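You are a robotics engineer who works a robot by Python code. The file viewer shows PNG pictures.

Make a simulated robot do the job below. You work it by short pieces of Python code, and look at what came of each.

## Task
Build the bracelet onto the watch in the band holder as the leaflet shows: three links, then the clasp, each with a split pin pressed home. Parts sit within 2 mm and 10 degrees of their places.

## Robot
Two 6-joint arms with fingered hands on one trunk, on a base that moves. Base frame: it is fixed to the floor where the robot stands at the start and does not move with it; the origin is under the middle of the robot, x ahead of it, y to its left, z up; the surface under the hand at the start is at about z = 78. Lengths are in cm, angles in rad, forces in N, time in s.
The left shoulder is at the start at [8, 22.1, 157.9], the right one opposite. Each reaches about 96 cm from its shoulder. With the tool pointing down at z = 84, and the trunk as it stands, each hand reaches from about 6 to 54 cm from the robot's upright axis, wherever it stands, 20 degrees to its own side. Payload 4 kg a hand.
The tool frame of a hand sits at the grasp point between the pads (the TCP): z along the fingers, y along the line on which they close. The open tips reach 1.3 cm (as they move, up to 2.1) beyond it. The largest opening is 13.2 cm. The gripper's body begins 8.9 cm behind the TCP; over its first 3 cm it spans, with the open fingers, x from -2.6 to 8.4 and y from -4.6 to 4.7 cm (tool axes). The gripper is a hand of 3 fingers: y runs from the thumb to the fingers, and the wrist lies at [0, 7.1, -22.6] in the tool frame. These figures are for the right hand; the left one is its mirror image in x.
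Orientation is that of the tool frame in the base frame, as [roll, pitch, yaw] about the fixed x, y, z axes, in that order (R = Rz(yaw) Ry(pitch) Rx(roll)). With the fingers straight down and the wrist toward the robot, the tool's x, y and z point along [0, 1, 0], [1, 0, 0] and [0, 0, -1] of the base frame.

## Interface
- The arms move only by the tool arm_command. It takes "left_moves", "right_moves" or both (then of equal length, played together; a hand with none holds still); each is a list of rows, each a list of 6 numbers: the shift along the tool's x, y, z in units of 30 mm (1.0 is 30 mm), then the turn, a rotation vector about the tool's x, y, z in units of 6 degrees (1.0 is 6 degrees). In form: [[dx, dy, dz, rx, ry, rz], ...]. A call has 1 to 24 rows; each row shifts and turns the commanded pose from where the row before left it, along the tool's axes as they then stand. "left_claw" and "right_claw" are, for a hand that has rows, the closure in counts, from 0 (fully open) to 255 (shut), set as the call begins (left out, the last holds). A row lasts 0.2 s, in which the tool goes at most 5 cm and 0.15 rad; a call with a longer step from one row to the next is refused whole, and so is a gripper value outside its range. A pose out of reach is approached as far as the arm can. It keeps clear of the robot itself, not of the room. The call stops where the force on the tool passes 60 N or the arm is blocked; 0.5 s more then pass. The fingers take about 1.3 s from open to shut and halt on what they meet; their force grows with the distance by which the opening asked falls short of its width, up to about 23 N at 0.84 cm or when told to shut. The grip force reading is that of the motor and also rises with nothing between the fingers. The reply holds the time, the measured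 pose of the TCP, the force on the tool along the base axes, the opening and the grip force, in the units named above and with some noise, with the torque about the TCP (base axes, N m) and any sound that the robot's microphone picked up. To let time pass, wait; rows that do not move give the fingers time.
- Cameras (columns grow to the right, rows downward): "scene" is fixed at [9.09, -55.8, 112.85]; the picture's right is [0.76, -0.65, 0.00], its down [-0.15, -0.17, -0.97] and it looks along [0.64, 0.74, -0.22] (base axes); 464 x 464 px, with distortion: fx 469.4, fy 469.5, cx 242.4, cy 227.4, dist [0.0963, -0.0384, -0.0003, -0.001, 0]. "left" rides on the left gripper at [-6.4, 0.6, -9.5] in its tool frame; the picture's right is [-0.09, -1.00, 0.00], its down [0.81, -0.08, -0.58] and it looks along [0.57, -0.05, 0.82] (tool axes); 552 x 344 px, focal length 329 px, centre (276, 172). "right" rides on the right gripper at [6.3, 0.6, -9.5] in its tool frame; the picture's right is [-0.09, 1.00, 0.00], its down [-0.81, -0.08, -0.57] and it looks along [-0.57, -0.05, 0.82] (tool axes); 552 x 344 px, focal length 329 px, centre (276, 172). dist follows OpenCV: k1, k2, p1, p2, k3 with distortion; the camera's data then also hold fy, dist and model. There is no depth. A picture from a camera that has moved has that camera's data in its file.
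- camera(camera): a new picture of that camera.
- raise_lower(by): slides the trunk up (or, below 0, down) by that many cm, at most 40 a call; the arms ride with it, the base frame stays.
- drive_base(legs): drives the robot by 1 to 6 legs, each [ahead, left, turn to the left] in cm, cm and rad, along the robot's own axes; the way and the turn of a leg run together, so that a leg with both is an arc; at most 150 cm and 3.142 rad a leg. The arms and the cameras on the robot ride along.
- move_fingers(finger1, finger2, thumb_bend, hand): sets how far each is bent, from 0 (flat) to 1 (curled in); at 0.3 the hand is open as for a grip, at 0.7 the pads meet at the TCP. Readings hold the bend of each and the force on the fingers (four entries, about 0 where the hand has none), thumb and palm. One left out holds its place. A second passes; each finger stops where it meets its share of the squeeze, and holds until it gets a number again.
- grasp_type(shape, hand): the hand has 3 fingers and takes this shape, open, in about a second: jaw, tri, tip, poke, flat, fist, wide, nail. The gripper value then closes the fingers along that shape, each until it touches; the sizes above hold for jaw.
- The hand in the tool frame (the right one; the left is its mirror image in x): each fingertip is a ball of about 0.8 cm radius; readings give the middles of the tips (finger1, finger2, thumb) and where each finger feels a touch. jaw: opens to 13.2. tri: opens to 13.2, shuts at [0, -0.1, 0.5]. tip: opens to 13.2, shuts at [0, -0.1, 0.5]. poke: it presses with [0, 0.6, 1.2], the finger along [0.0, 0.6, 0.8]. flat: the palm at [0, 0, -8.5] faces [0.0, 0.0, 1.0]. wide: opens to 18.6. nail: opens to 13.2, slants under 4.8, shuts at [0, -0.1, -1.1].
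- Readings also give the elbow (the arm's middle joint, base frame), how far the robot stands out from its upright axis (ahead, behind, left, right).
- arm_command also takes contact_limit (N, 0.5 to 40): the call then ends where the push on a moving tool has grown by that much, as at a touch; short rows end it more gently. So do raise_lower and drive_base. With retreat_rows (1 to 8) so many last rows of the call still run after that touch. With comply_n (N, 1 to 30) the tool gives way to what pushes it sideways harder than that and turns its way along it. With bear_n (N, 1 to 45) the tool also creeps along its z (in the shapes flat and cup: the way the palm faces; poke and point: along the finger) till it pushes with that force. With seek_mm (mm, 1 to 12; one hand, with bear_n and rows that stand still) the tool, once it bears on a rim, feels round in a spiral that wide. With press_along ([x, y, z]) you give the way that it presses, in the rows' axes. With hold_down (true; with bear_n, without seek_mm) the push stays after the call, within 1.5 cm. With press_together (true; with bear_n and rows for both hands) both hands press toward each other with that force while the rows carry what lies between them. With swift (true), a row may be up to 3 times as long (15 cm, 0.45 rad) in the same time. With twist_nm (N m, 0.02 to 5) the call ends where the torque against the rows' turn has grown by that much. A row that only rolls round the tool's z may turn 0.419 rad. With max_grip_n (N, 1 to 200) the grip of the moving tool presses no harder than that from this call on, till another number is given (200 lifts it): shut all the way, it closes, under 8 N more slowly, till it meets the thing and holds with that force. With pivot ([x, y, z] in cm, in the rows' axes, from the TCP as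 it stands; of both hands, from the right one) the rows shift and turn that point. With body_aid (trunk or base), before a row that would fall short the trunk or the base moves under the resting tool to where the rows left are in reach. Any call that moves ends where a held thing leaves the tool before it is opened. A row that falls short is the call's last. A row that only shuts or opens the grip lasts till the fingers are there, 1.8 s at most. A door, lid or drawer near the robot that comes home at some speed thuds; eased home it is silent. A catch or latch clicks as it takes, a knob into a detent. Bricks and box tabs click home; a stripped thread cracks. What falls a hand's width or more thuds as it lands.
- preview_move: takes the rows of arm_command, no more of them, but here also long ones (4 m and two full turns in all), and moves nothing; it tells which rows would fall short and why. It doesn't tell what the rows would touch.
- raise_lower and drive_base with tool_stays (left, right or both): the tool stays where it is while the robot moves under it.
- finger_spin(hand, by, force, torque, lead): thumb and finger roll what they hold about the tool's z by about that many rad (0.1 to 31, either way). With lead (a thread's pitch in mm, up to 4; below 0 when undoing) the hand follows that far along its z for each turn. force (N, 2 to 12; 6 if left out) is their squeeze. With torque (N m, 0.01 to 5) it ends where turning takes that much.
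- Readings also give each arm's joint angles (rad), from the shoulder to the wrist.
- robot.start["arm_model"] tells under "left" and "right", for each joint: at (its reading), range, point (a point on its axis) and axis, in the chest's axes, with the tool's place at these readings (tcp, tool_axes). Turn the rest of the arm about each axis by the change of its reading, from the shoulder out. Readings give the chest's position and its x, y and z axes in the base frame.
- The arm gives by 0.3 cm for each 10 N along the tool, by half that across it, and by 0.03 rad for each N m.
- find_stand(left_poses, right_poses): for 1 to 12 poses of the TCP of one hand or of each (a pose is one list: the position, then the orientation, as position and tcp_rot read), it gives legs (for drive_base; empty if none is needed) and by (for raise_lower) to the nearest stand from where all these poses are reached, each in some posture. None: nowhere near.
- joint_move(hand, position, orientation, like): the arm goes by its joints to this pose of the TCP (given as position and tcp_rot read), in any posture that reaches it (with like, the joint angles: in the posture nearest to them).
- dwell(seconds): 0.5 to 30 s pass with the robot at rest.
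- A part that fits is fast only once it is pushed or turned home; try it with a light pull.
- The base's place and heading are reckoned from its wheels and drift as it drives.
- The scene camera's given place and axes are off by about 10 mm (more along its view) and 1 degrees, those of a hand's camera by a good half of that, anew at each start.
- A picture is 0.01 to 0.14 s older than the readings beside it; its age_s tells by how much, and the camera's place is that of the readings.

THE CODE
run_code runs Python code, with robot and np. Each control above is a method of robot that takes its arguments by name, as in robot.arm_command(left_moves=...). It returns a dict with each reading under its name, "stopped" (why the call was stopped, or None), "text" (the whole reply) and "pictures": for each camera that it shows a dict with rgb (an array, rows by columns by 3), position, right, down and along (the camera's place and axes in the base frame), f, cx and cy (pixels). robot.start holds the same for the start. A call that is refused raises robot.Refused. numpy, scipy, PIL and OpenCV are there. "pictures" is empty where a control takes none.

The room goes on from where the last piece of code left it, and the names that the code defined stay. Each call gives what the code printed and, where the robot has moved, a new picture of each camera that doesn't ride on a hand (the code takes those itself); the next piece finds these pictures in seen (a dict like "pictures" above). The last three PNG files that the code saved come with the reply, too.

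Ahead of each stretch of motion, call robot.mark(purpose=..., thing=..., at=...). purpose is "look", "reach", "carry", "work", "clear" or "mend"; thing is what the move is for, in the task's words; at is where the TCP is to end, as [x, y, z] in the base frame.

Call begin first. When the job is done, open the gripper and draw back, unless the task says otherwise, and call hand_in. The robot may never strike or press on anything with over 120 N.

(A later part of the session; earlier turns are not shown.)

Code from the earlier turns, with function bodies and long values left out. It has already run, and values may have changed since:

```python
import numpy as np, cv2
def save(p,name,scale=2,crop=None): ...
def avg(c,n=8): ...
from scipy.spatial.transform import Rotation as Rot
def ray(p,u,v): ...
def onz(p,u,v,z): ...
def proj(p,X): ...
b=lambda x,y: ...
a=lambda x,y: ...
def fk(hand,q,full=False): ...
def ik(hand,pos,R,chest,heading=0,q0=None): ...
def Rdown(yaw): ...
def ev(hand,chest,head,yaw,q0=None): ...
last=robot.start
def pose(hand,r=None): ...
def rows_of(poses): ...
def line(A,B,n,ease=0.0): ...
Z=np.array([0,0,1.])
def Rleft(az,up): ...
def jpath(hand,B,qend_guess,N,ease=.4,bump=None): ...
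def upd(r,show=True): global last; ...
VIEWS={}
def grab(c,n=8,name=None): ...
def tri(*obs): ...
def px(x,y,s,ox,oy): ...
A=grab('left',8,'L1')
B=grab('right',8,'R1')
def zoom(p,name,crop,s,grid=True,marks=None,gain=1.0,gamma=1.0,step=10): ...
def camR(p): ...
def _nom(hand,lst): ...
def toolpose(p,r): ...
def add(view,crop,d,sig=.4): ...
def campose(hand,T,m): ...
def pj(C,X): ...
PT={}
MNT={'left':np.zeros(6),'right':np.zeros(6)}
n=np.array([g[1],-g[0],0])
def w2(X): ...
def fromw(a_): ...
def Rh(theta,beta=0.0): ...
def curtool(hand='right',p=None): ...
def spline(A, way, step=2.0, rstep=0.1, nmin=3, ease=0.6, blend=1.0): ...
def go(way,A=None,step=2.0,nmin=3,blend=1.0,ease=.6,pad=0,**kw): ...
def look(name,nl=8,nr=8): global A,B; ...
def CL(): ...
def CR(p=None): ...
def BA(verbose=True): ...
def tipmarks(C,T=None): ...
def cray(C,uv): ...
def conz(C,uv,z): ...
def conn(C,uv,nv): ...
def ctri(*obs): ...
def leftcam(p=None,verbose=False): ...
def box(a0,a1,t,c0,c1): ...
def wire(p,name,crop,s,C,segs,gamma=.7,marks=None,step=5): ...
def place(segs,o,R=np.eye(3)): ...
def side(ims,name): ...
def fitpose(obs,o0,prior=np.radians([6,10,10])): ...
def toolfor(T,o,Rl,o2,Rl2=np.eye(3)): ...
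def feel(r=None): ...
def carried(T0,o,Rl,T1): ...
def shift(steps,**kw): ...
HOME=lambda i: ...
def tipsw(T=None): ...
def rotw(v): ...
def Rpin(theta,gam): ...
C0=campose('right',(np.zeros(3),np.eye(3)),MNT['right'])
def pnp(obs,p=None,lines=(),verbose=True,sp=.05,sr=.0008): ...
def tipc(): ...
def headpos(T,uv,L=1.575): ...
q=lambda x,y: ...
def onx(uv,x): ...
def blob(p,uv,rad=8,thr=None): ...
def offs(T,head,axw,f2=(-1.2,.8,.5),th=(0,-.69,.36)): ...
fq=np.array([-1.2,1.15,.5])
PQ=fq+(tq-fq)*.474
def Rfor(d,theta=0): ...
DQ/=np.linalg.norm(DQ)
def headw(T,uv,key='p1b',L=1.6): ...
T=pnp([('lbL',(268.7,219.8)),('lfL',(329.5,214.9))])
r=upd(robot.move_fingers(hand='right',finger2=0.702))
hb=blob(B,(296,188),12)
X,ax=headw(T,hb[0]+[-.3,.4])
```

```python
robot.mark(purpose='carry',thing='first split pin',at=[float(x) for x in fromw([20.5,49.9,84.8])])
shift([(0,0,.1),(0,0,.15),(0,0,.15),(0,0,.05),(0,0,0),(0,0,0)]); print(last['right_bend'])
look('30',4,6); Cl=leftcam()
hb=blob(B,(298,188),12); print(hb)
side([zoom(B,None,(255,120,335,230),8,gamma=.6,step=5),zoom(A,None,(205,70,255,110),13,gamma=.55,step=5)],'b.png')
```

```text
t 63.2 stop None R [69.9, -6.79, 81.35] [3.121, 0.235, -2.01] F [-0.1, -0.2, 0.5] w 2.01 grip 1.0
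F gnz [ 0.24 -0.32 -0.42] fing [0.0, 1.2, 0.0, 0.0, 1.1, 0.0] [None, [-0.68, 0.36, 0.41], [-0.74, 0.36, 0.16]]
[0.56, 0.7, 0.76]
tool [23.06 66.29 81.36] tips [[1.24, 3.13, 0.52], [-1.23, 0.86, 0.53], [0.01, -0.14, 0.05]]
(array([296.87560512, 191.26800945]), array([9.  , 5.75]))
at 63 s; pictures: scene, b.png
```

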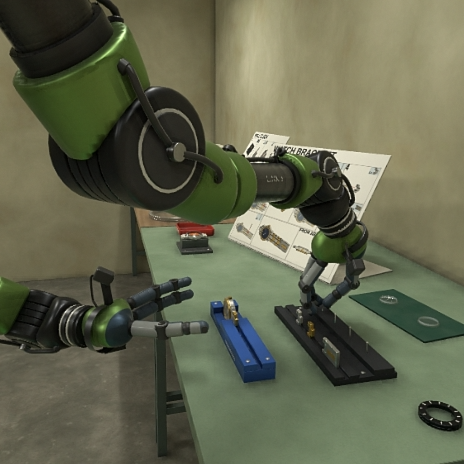

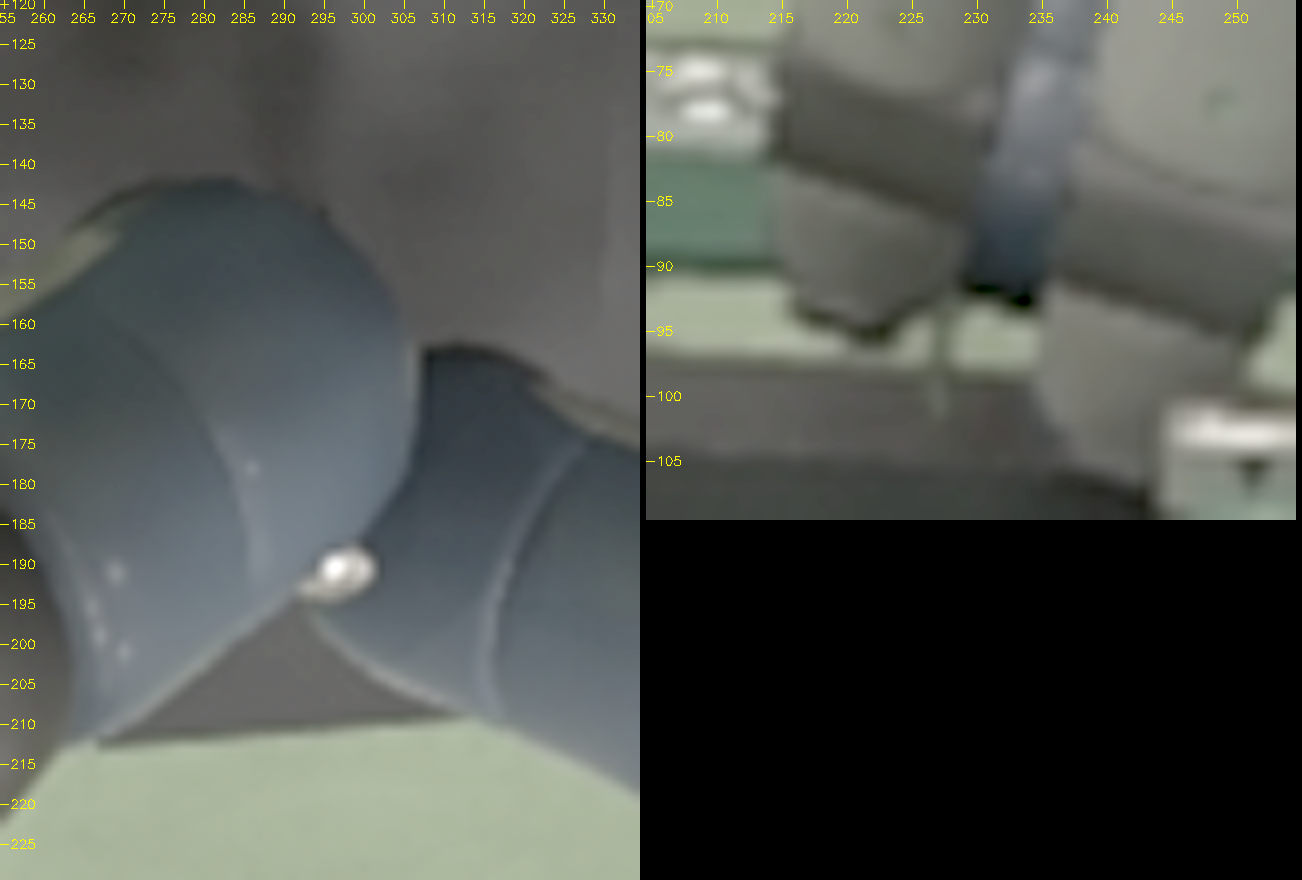

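```python
r=upd(robot.dwell(seconds=1.5)); feel(); print(r['right_bend'])
look('31',4,6); Cl=leftcam()
hb=blob(B,(298,188),12); print(hb)
side([zoom(B,None,(255,120,335,230),8,gamma=.6,step=5),zoom(A,None,(205,70,255,110),13,gamma=.55,step=5)],'b.png')
```

```text
t 64.7 stop None R [69.9, -6.78, 81.36] [3.121, 0.237, -2.01] F [-0.8, -0.3, -0.3] w 2.01 grip 1.3
F gnz [ 0.11 -0.04  0.  ] fing [0.0, 1.3, 0.0, 0.0, 1.0, 0.0] [None, [-0.75, 0.37, 0.42], [-0.66, 0.34, 0.09]]
[0.56, 0.7, 0.76]
tool [23.07 66.29 81.38] tips [[1.24, 3.13, 0.52], [-1.23, 0.86, 0.53], [0.01, -0.14, 0.05]]
(array([296.87010676, 191.53136121]), array([9.125, 6.   ]))
at 65 s; pictures: scene, b.png
```

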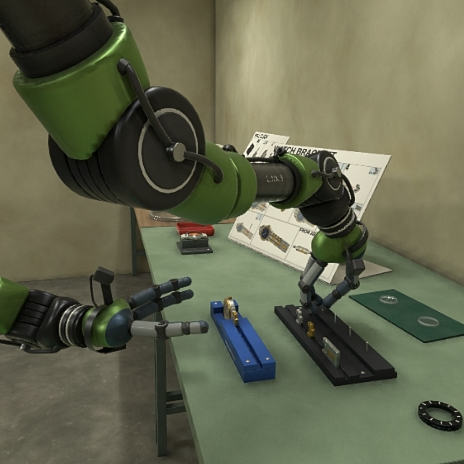

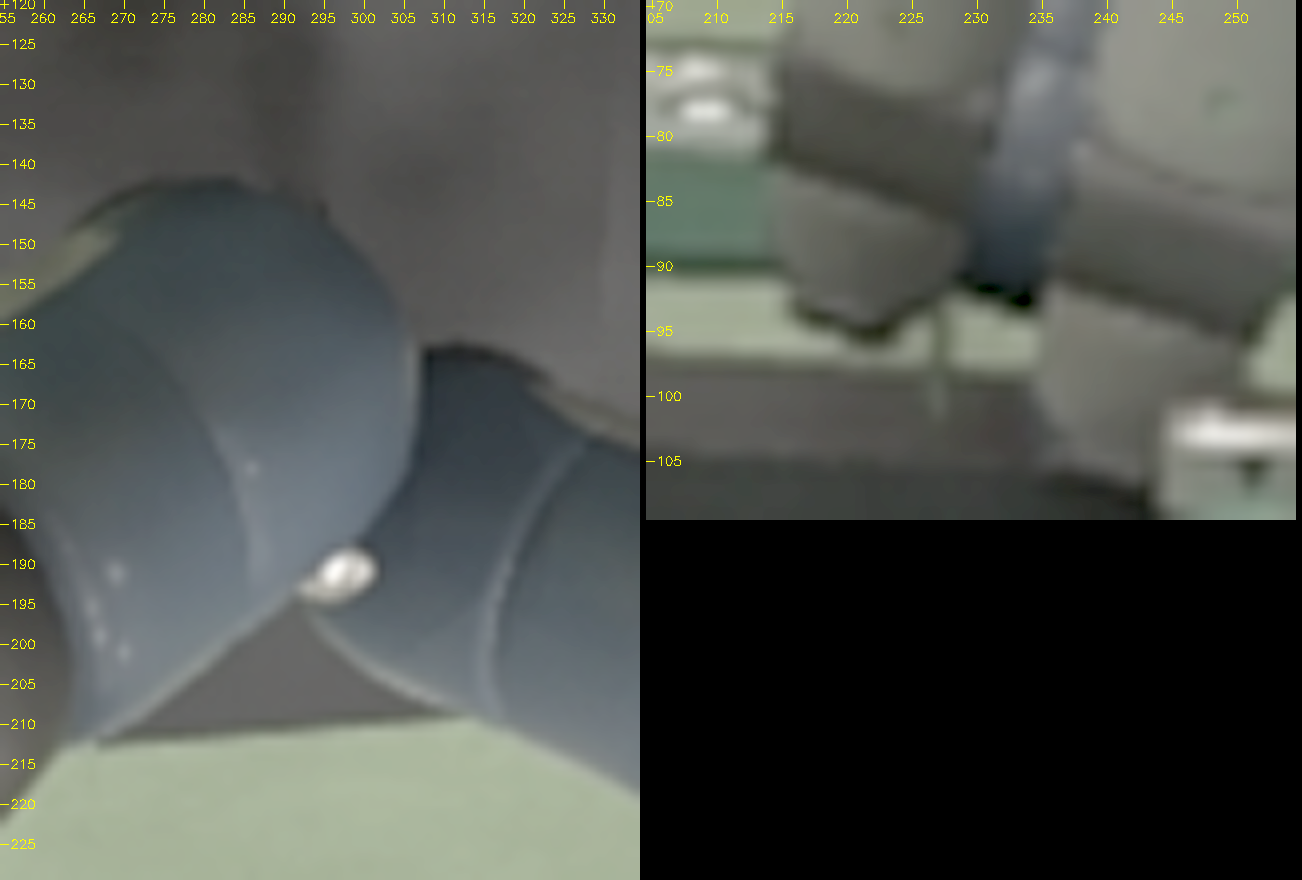

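```python
T=B['tool']; PQ2=np.array([-.70,.36,.28]); print(w2(T[0]+T[1]@PQ2))
H1=fromw([21.19,49.49,82.04])
tgt=H1+Z*2.75-T[1]@PQ2
robot.mark(purpose='carry',thing='first split pin',at=[float(x) for x in tgt])
up=T[0].copy(); up[2]=tgt[2]+.2
pp=line(T,(T[0]+Z*.8,T[1]),3,0)+spline((T[0]+Z*.8,T[1]),[(up,T[1]),(tgt+Z*.2+1.0*n,T[1]),(tgt,T[1])],step=1.15,blend=2,ease=.75)[1:]
print(len(pp))
r=upd(robot.arm_command(right_moves=rows_of(pp))); feel()
look('32',8,8); Cl=leftcam(); Cr=CR()
hb=blob(B,(298,190),12); print(hb)
side([zoom(B,None,(255,100,335,230),7,gamma=.6,step=5,marks=[pj(Cr,H1)]),zoom(A,None,(215,85,285,160),12,gamma=.6,step=5,marks=[pj(Cl,H1)])],'b.png')
zoom(B,'a.png',(0,0,552,344),2.5,step=50,gamma=.8,marks=[pj(Cr,PT[k]) for k in PT])
```

```text
[23.81969489 65.92703663 81.27595693]
21
t 69.1 stop None R [53.96, -2.51, 85.04] [3.122, 0.237, -2.009] F [-0.6, -0.2, -0.5] w 2.01 grip 1.2
F gnz [-0.43 -0.46 -0.5 ] fing [0.0, 1.0, 0.0, 0.0, 1.1, 0.0] [None, [-0.82, 0.35, 0.34], [-0.58, 0.18, 0.27]]
tool [20.31 50.   85.05] tips [[1.24, 3.13, 0.52], [-1.23, 0.86, 0.53], [0.01, -0.14, 0.05]]
(array([294.4012945 , 196.43598301]), array([12.25 , 13.375]))
at 69 s; pictures: scene, b.png, a.png
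```

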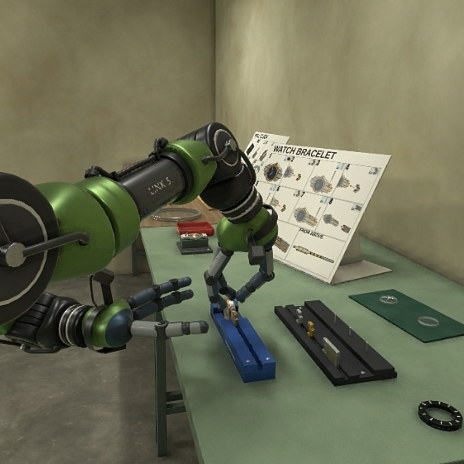

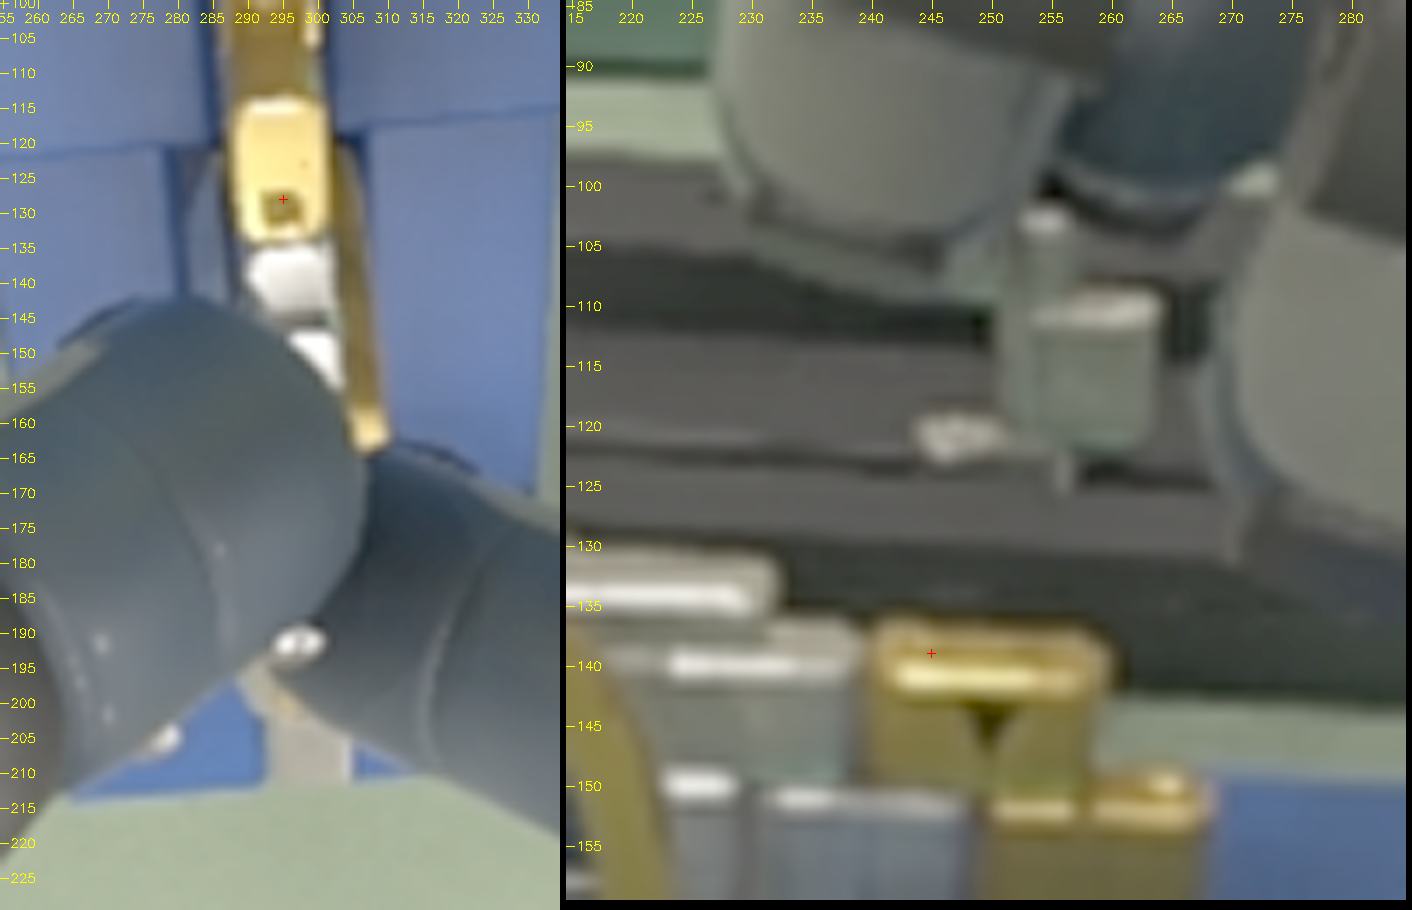

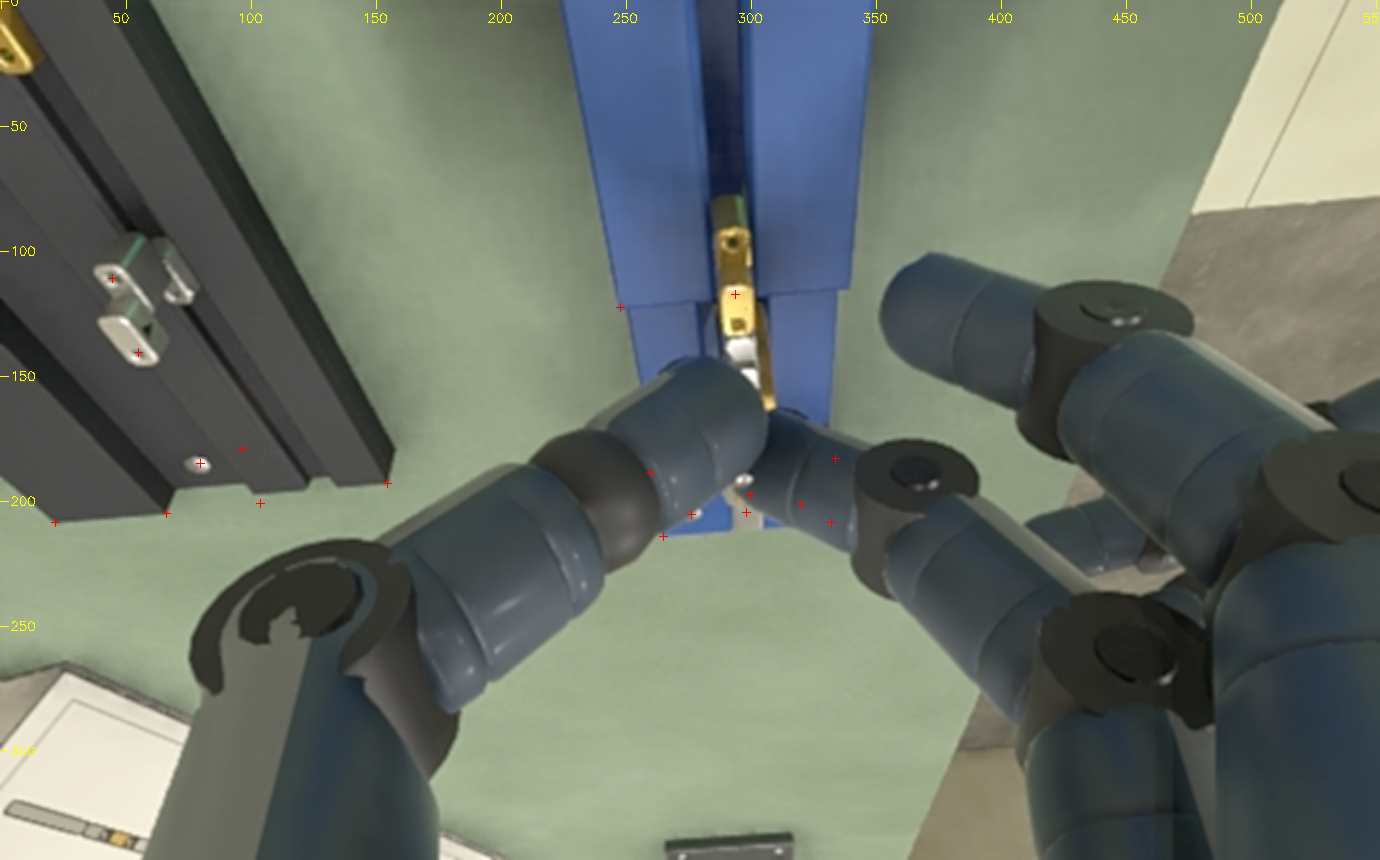

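```python
B2=grab('right',24); A2=grab('left',24)
def diffim(p,ref,crop,s,gain=4):
    d=np.clip(128+gain*(p['rgb'].astype(float)-ref['rgb'].astype(float)),0,255).astype(np.uint8); return zoom({'rgb':d},None,crop,s,step=5)
side([zoom(A2,None,(235,90,275,145),16,gamma=.8,gain=1.8,step=5),diffim(A2,VIEWS['L31'],(235,90,275,145),16,3)],'a.png')
zoom(B2,'b.png',(272,105,322,165),16,gamma=.9,gain=1.2,step=5)
```

```text
at 69 s; pictures: a.png, b.png
```

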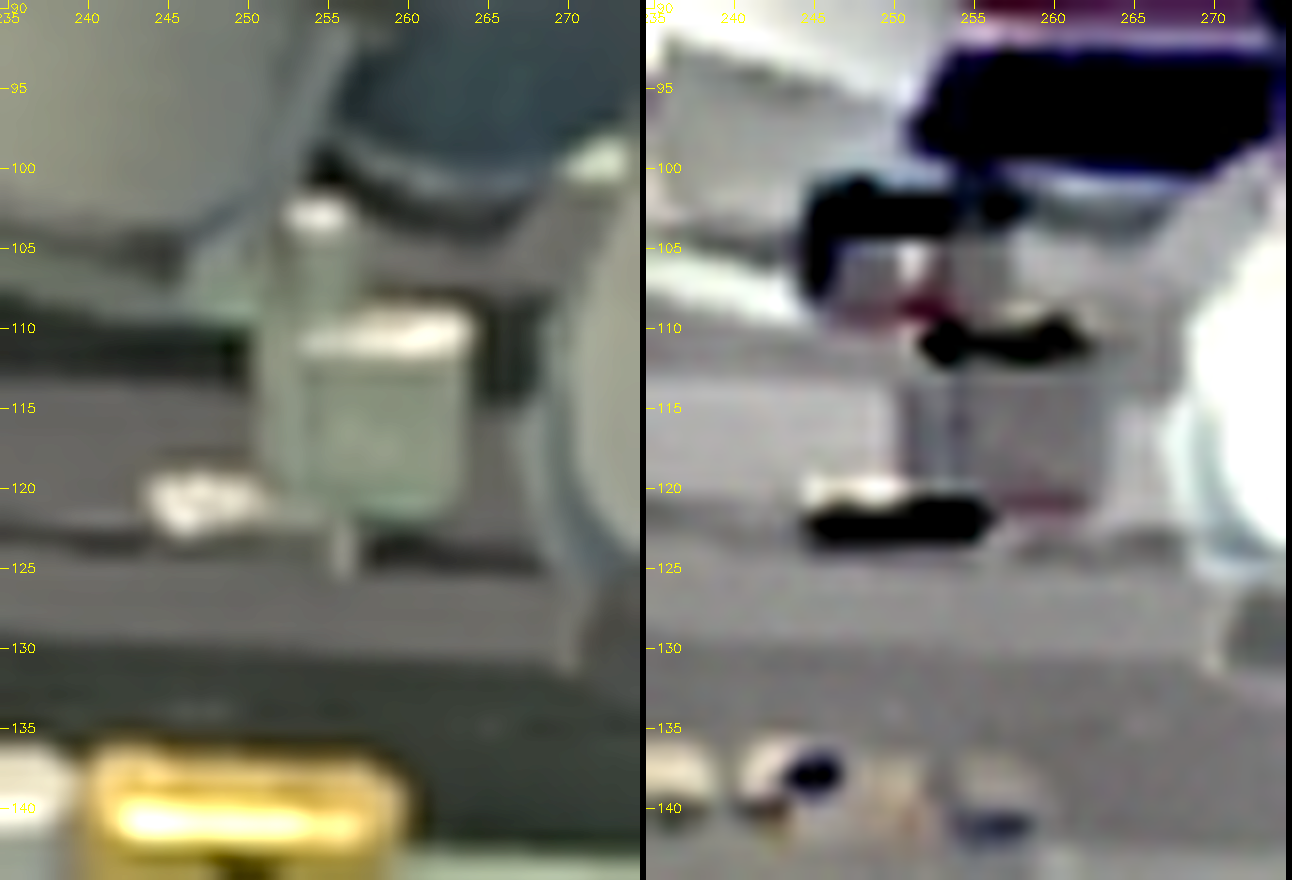

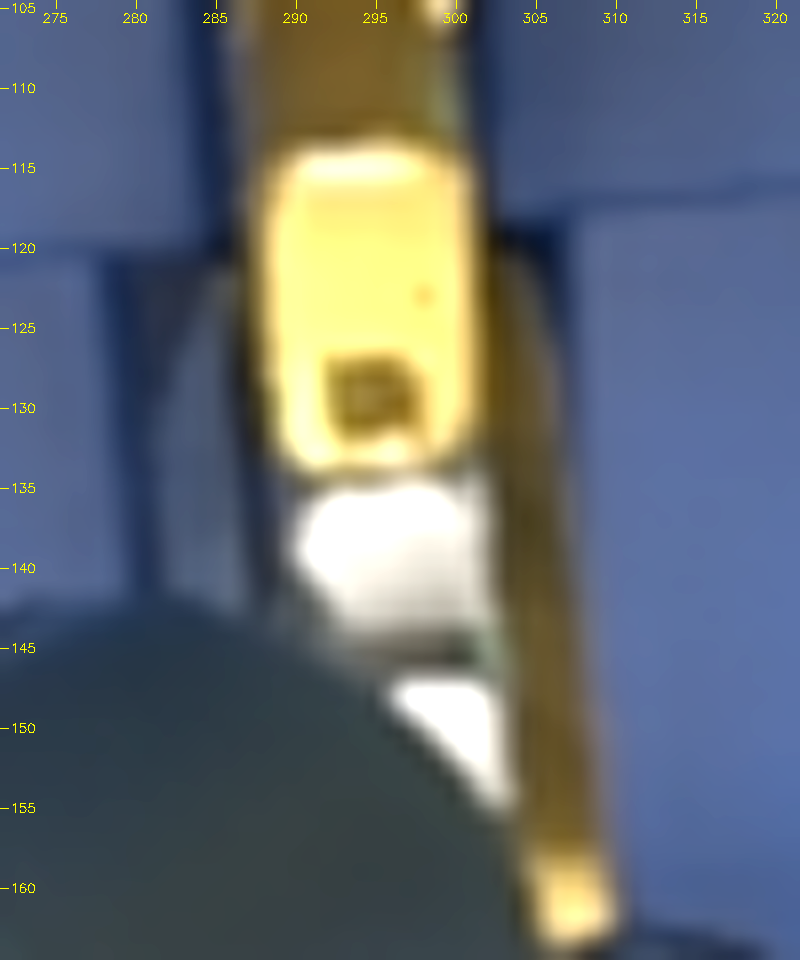

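```python
zoom(B2,'b.png',(0,85,170,220),7,gamma=.8,step=10)
zoom(B2,'c.png',(280,130,305,155),32,gamma=.7,step=5)
g_=A2['rgb'].astype(int)
print('     ',' '.join('%3d'%u for u in range(246,260)))
for v in range(98,130): print(v,' ',' '.join('%3d'%g_[v,u,1] for u in range(246,260)),'  |',' '.join('%3d'%VIEWS['L11']['rgb'][v,u,1] for u in range(246,260)))
```

```text
246 247 248 249 250 251 252 253 254 255 256 257 258 259
98    60  58  58  57  56  51  54  54  46  36  33  32  26  22   | 125 125 124 126 126 126 127 128 128 127 126 125 128 128
99    60  59  58  57  55  52  54  50  31  18  29  41  39  35   |  77  78  78  82  89  94 104 114 115 115 114 116 123 126
100    60  59  59  58  54  52  51  48  23   7  14  31  47  50   |  52  54  56  50  51  50  56  61  63  61  60  62  68  70
101    60  59  59  57  54  49  51  46  23  12  10  14  23  29   |  96 101 112  87  75  66  63  64  66  60  58  51  39  37
102    60  58  55  50  49  50  51  69  70  69  45  19  13  16   | 144 163 181 156 146 144 137 133 127 122 118  95  52  38
103    55  51  43  45  52  52  57  98 120 125  86  42  24  17   | 173 211 222 218 216 213 198 190 178 165 145 107  56  37
104    39  41  47  57  56  52  46  70  89  93  76  58  46  34   | 112 129 133 132 131 130 126 134 145 142 116  81  46  37
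105    34  52  63  65  53  54  45  53  67  69  66  59  52  49   |  80  77  76  73  54  37  46  75  89  91  79  62  41  38
106    40  64  68  67  58  59  50  55  67  69  65  56  51  50   |  84  82  82  80  64  35  48  76  78  77  74  61  42  38
107    48  66  68  68  67  63  54  56  64  69  64  53  43  41   |  86  83  82  84  78  57  69  80  80  79  74  61  38  31
108    59  68  70  72  72  62  58  59  67  69  63  53  43  37   |  84  82  83  83  82  74  78  78  77  76  70  58  42  35
109    53  60  68  75  76  67  65  64  71  75  68  71  81  79   |  61  66  72  72  73  70  70  77  77  76  72  68  72  73
110    25  30  34  38  46  65  70  70  82  92  93 103 112 113   |  27  30  34  34  36  47  82 140 148 143 139 135 140 145
111    14  14  14  10  29  64  73  79 100 106 108 120 128 132   |  14  14  14  11  26  56 117 203 216 207 206 209 213 211
112    14  14  14  10  30  65  73  72  75  78  79  84  86  87   |  16  16  15  12  28  59  86 126 131 126 127 129 132 130
113    19  18  18  13  30  63  73  70  60  65  68  68  66  66   |  17  17  16  13  29  62  72  73  72  72  72  72  74  73
114    38  35  34  29  34  60  71  72  65  68  70  70  70  69   |  24  23  23  20  36  70  77  77  77  77  77  77  78  78
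115    44  44  43  42  44  58  69  73  65  69  72  72  70  69   |  28  29  28  25  40  72  78  78  78  78  78  78  78  78
116    44  45  44  43  47  62  70  73  64  71  77  76  72  72   |  29  30  29  27  42  75  81  82  81  82  82  82  79  78
117    45  45  44  43  47  63  70  73  68  73  78  77  77  77   |  30  31  31  28  42  76  82  82  83  83  83  84  84  83
118    40  39  39  38  44  61  69  74  70  73  74  74  77  77   |  28  28  27  25  41  73  80  81  81  83  84  84  85  84
119    62  71  61  57  56  57  64  72  68  70  72  72  73  73   |  41  39  40  41  50  69  75  77  78  80  83  84  84  84
120   110 124 110 106  93  68  61  67  65  65  64  67  69  70   |  75  70  70  74  68  65  66  67  68  70  72  76  79  80
121   124 115 113 121 104  86  73  72  70  66  63  63  69  73   | 134 136 127 132 129 130 127 126 118  99  71  62  65  67
122   128 108  92  87  74  71  69  70  70  62  62  45  43  46   | 200 212 196 194 201 209 206 207 192 154  93  42  32  36
123    71  60  49  43  40  43  47  47  48  55  68  44  28  21   | 118 124 116 113 118 123 122 124 115  97  73  36  20  23
124    35  34  35  36  36  39  41  40  42  53  69  38  14  12   |  50  49  49  49  48  49  51  52  53  58  65  36  20  22
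125    46  46  46  46  44  44  44  43  43  51  64  39  25  26   |  42  42  42  44  44  44  44  45  47  52  61  38  26  28
126    47  47  47  46  46  46  45  45  43  45  49  45  44  45   |  41  40  40  40  40  40  40  40  40  41  45  41  40  40
127    46  46  46  45  45  46  46  46  45  45  46  47  47  48   |  42  42  42  41  41  41  41  42  42  42  42  43  42  42
128    47  47  47  46  46  47  47  47  46  46  47  47  47  47   |  42  42  42  43  42  43  42  43  42  42  43  43  43  44
129    46  45  45  46  46  46  46  46  46  46  47  48  48  49   |  42  41  42  42  42  42  43  43  44  43  44  44  44  44
at 69 s; pictures: b.png, c.png
```

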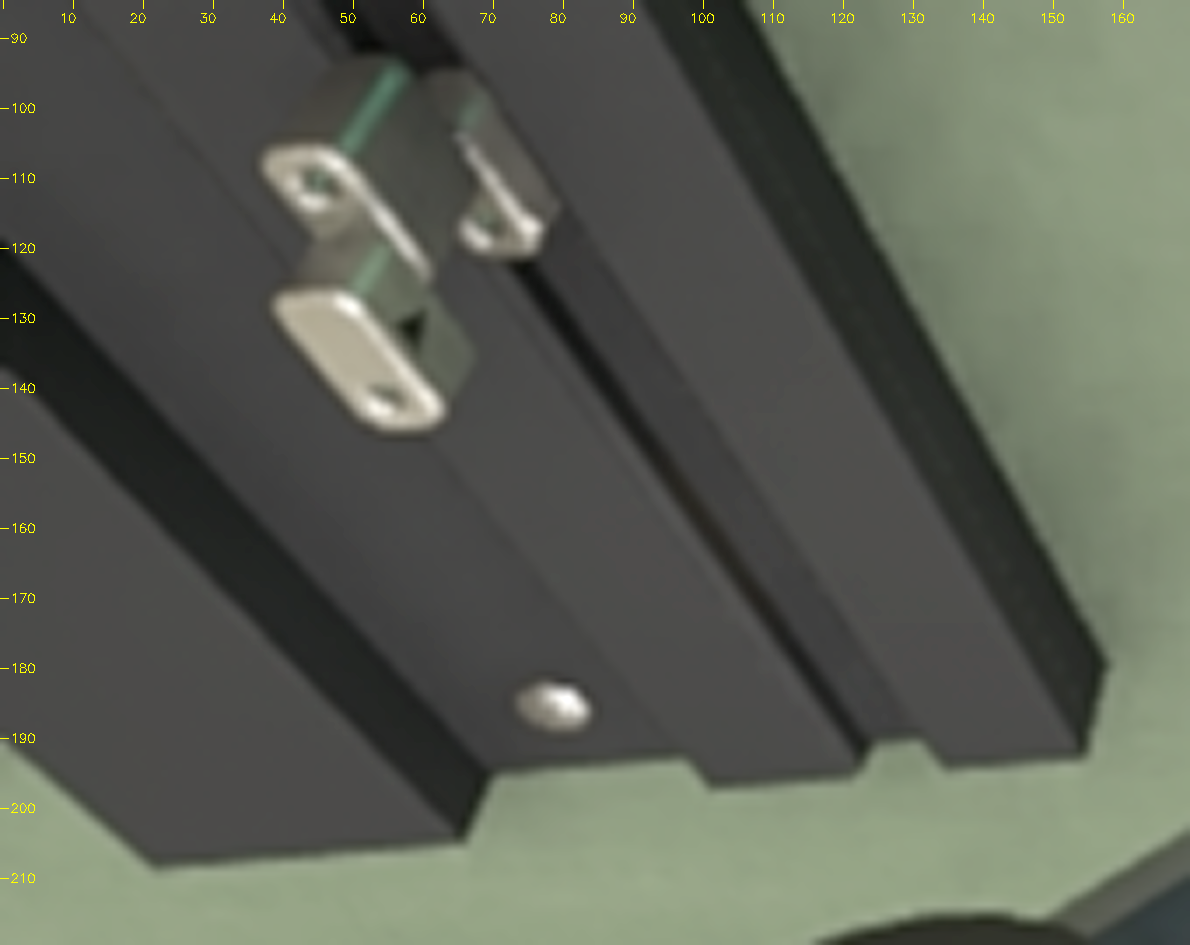

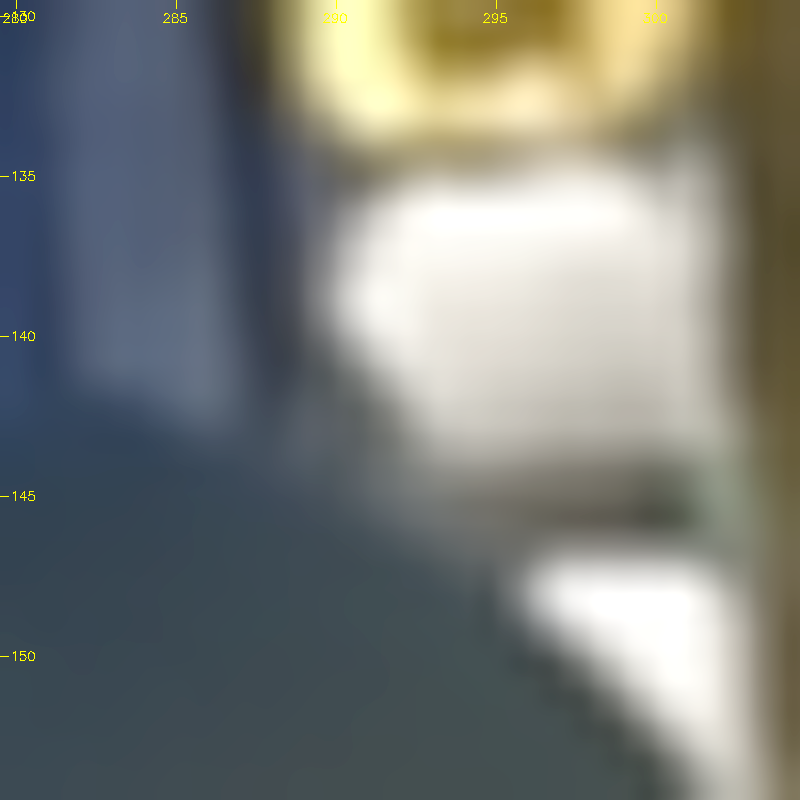

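```python
q=lambda x,y: px(x,y,7,0,85)
T=pnp([('lbL',q(154,869)),('lfL',q(465,843)),('tsL',q(553,706)),('trTL',q(1086,757)),('L2c',q(386,399)),('L2t',q(316,186)),('hBL',(264.3,214.0)),('hnB2',(247.3,122.3))]); Cr=CR(); print(w2(T[0]))
print('hole',w2(conz(Cr,(294.8,129.4),82.04)))
for L in [1.6,1.8,2.0,2.2]:
    o,d=cray(C0,(289.8,141.0)); c=np.array([-.71,.36,.27]); t0=(c-o)@d; tip=o+d*(t0+np.sqrt(L*L-np.sum((o+d*t0-c)**2)))
    tw=T[0]+T[1]@tip; cw=T[0]+T[1]@c
    print(L,tip.round(2),w2(tw).round(2),w2(cw).round(2),pj(Cl,tw).round(1),pj(Cl,cw).round(1),pj(Cl,(tw+cw)/2).round(1),pj(C0,c-(tip-c)/L*.55).round(1))
zoom(A2,'a.png',(220,60,300,135),14,gamma=.6,step=5,marks=tipmarks(Cl))
```

```text
pnp shift [-0.028 -0.014  0.003] res px [ 0.  -0.  -0.2  0.   0.8 -0.4 -0.4  0.4 -0.1 -0.7 -0.2  0.1  0.2  0.   0.1  0.5]
[20.279783   49.9834757  85.05056096]
hole [21.24753898 49.48203657 82.04      ]
1.6 [0.09 0.19 1.65] [20.58 49.76 83.43] [21.03 49.62 84.96] [256.4 115.5] [249.5  89.4] [253.  102.8] [299.6 192.3]
1.8 [-0.09  0.2   1.95] [20.82 49.75 83.18] [21.03 49.62 84.96] [252.  119.5] [249.5  89.4] [250.8 104.8] [299.4 191.2]
2.0 [-0.23  0.2   2.21] [21.02 49.75 82.96] [21.03 49.62 84.96] [248.4 122.8] [249.5  89.4] [249.  106.5] [299.2 190.2]
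2.2 [-0.37  0.2   2.44] [21.21 49.75 82.77] [21.03 49.62 84.96] [245.2 125.8] [249.5  89.4] [247.3 108.1] [299.  189.4]
at 69 s; pictures: a.png
```

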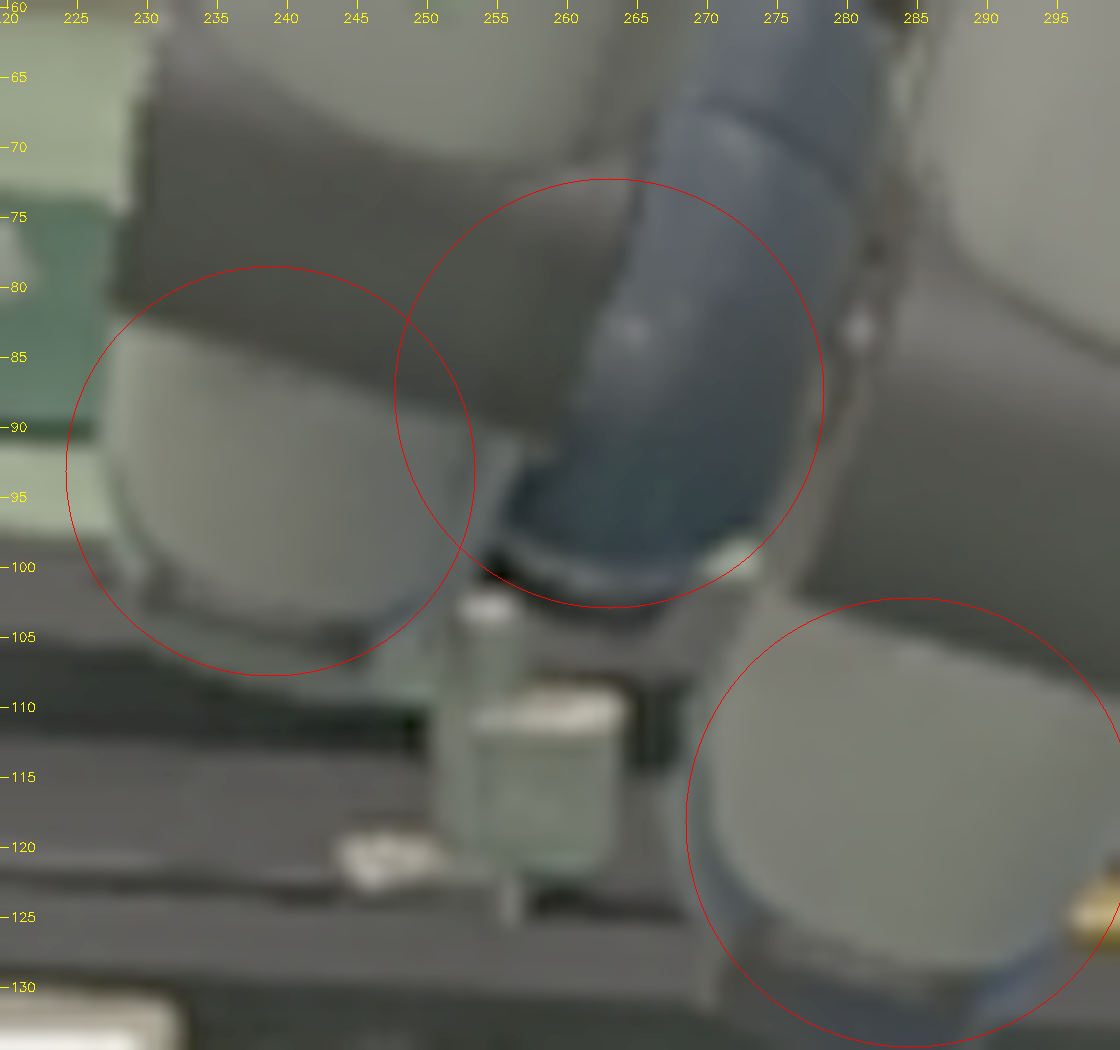

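```python
tipT=np.array([-.09,.2,1.95]); headT=np.array([-.90,.32,-.25])
def upright(T,tipT,headT,where,frac=1.0):
    d=T[1]@(tipT-headT); d/=np.linalg.norm(d); ax_=np.cross(d,-Z); a_=np.arcsin(np.linalg.norm(ax_))
    R=Rot.from_rotvec(ax_/np.linalg.norm(ax_)*a_*frac).as_matrix()@T[1]; print('lean',np.degrees(a_).round(1),w2(d).round(3))
    return where-R@tipT,R
H1=fromw([21.23,49.48,82.04])
tg_=upright(T,tipT,headT,H1+Z*.32)
print(tipsw(tg_).round(2),ik('right',*tg_,np.array(last['chest position']),0,last['right_joint angles']))
robot.mark(purpose='carry',thing='first split pin',at=[float(x) for x in tg_[0]-Z*1.1])
mid=(tg_[0]+Z*.3,tg_[1])
r=upd(robot.arm_command(right_moves=rows_of(line(T,mid,3,.3)+line(mid,tg_,2,0)[1:]))); feel()
look('33',16,16); Cl=leftcam(); Cr=CR()
side([zoom(B,None,(275,120,320,205),11,gamma=.8,step=5,marks=[pj(C0,tipT)]),zoom(A,None,(228,105,268,150),20,gamma=.8,gain=1.7,step=5,marks=[pj(Cl,H1),pj(Cl,H1+Z*.32)])],'b.png')
```

```text
lean 6.9 [-0.116  0.032 -0.993]
[[19.48 46.6  83.39]
 [21.81 48.91 84.12]
 [20.48 49.91 84.09]] (array([-0.38401484,  0.06007816,  0.        ,  1.67199027, -0.29701155, -1.07426515, -2.13684527]), np.float64(1.1068027377669906e-12), np.float64(0.8651247348803137))
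t 70.5 stop None R [53.81, -2.4, 83.99] [3.085, 0.349, -2.02] F [-0.8, -0.2, 0.2] w 2.01 grip 0.9
F gnz [-0.52 -0.64  0.2 ] fing [0.0, 1.0, 0.1, 0.0, 1.1, 0.1] [None, [-0.79, 0.33, 0.27], [-0.55, 0.28, 0.18]]
tool [20.42 49.84 84.01] tips [[1.24, 3.13, 0.52], [-1.23, 0.86, 0.53], [0.01, -0.14, 0.05]]
at 71 s; pictures: scene, b.png
```

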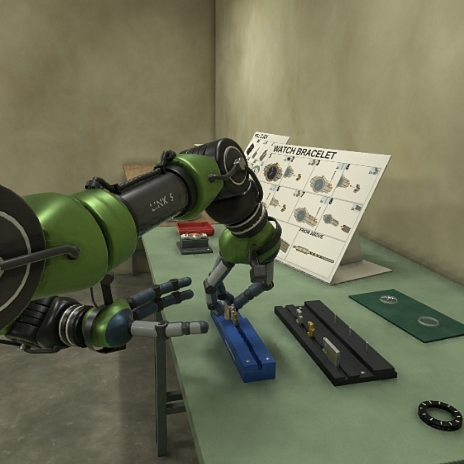

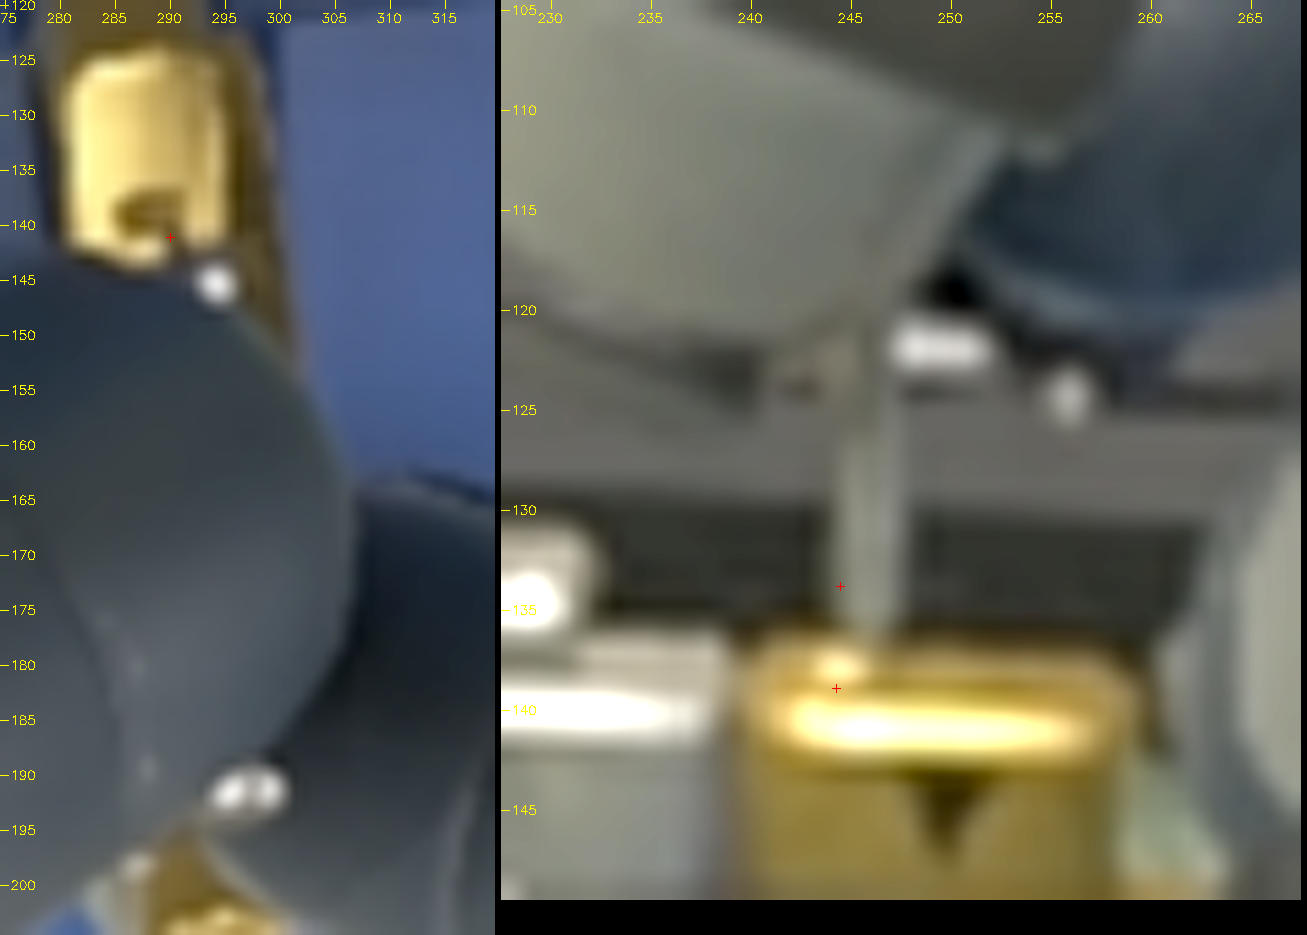

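```python
Xt,e1=ctri((Cl,(246.0,136.6)),(Cr,(290.1,140.6))); Xh,e2=ctri((Cl,(244.5,138.8)),(Cr,(287.8,139.6)))
print(w2(Xt).round(2),e1,w2(Xh).round(2),e2,w2(Xh-Xt).round(3))
zoom(B,'a.png',(276,120,302,150),32,gamma=1,step=5)
gB=B['rgb'].astype(int)
print('     ',' '.join('%3d'%u for u in range(279,298)))
for v in range(133,148): print(v,' ',' '.join('%3d'%gB[v,u,0] for u in range(279,298)))
gA=A['rgb'].astype(int)
print('     ',' '.join('%3d'%u for u in range(238,262)))
for v in range(124,144): print(v,' ',' '.join('%3d'%gA[v,u,1] for u in range(238,262)))
```

```text
[21.15 49.53 82.19] [0.02, 0.02] [21.24 49.6  82.03] [0.04, 0.04] [ 0.095  0.077 -0.163]
      279 280 281 282 283 284 285 286 287 288 289 290 291 292 293 294 295 296 297
133    32  76 166 254 255 255 254 248 233 213 200 193 181 163 170 184 118  61  59
134    30  67 159 253 255 255 254 248 232 213 201 193 183 168 177 191 121  60  57
135    28  64 160 254 255 255 254 249 235 216 203 195 186 174 181 192 120  57  54
136    28  66 162 254 255 255 255 246 227 207 195 188 182 181 185 185 114  54  52
137    28  66 159 251 255 255 248 206 162 142 138 138 151 184 193 185 113  52  50
138    24  60 156 246 255 253 192 136 109 106 113 118 144 192 202 191 120  58  52
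139    23  57 148 236 255 250 166 107 100 107 115 119 147 200 212 196 122  59  50
140    24  52 135 223 255 253 187 118  98 102 105  96 134 202 212 193 119  58  52
141    31  52 127 206 251 251 216 160 151 157 134  89 108 168 168 153 100  64  63
142    39  47  82 121 152 178 195 197 220 224 174  97  71 104 111  98  76  69  69
143    36  37  41  42  52  81 118 150 173 168 130  75  52  62  73  76  72  67  69
144    29  30  32  32  33  35  48  72  83  80  73  53  49  62 106 145 122  78  66
145    26  26  28  30  30  30  30  32  33  34  40  42  47  72 154 222 188 103  62
146    25  25  26  27  28  28  28  28  28  28  29  32  36  50 121 192 174  98  54
147    24  24  25  25  26  26  27  27  27  27  28  28  30  32  58 100 100  67  52
      238 239 240 241 242 243 244 245 246 247 248 249 250 251 252 253 254 255 256 257 258 259 260 261
124    29  24  28  41  37  36  51  51  48  50  35  33  39  43  45  38  36  61  87  48  18  22  24  23
125    40  34  35  47  47  47  50  49  49  56  46  46  47  47  48  46  45  61  82  50  31  30  29  29
126    44  44  45  49  49  49  49  52  53  60  51  48  48  48  48  47  46  49  56  48  47  48  48  48
127    47  48  49  49  49  48  50  60  61  62  51  47  48  48  48  47  46  46  46  48  49  49  49  49
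128    48  48  49  49  49  47  50  65  64  64  52  48  49  49  48  48  47  47  48  48  48  48  48  48
129    40  40  43  44  44  43  48  68  67  66  51  46  48  48  48  47  47  48  48  48  48  49  49  49
130    24  24  25  25  25  24  39  69  71  68  41  31  33  33  34  35  37  39  40  42  43  44  45  45
131    20  19  19  19  18  17  38  70  74  69  37  20  22  22  22  23  23  24  24  25  25  26  26  26
132    21  20  20  21  19  21  42  68  71  64  34  19  21  21  21  21  21  21  21  20  20  21  21  19
133    21  18  18  18  19  21  42  67  71  62  33  21  22  21  20  20  21  21  21  20  21  21  22  20
134    21  22  24  22  19  21  41  68  74  63  34  27  26  22  19  20  20  21  22  19  19  20  20  19
135    19  21  22  20  17  18  38  67  75  60  30  21  22  21  21  21  20  21  23  23  21  20  20  23
136    47  26  19  31  36  35  43  62  69  46  24  22  22  19  17  17  17  18  18  19  19  18  22  39
137    93  54  41  64  75  82 101  95  75  54  47  51  51  43  39  37  38  36  36  34  24  17  32  62
138    99  77  72  84  87 104 147 141  94  72  76  81  82  79  74  72  73  70  69  67  50  30  36  68
139    97  79  82  90  92 105 109 101  85  78  82  84  81  75  70  67  69  71  73  74  71  55  38  61
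140    95  66  79 102 128 168 156 154 156 148 144 142 137 129 122 114 103  96  84  76  72  60  38  56
141    76  52  67  90 123 169 191 212 217 212 208 207 206 206 199 186 165 146 118  90  67  55  33  48
142    58  51  60  66  77  96 110 124 127 126 125 126 128 131 129 124 115 109  94  73  58  58  38  41
143    56  52  60  63  63  62  59  58  58  54  42  38  40  44  50  60  61  60  55  51  53  66  59  54
at 71 s; pictures: a.png
```

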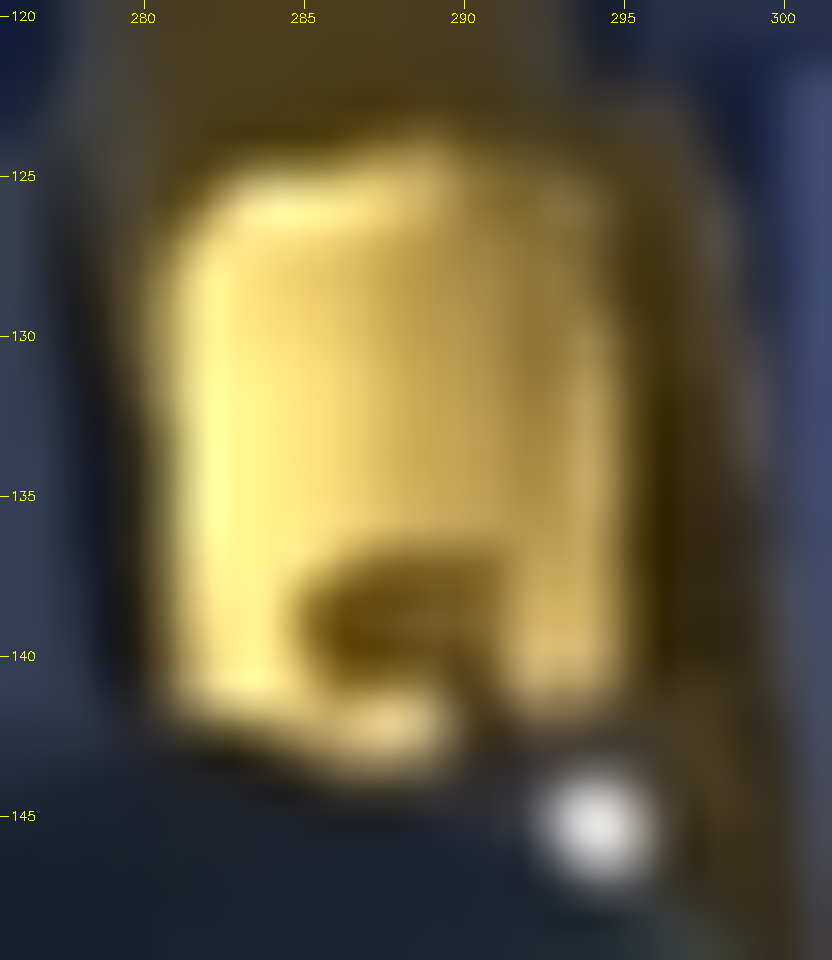

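```python
shift([(.09,.085,0)])
look('34',16,16); Cl=leftcam(); Cr=CR()
side([zoom(B,None,(276,120,302,150),24,gamma=1,step=5),zoom(A,None,(232,118,262,148),24,gamma=.8,gain=1.7,step=5,marks=[pj(Cl,Xh)])],'b.png')
```

```text
t 70.9 stop None R [53.82, -2.41, 83.98] [3.086, 0.35, -2.021] F [0.6, -0.6, 0.8] w 2.01 grip 1.1
F gnz [-0.29  0.8   0.8 ] fing [0.0, 1.1, 0.0, 0.0, 0.9, 0.0] [None, [-0.77, 0.26, 0.26], [-0.63, 0.2, 0.25]]
tool [20.42 49.86 84.  ] tips [[1.24, 3.13, 0.52], [-1.23, 0.86, 0.53], [0.01, -0.14, 0.05]]
at 71 s; pictures: scene, b.png
```

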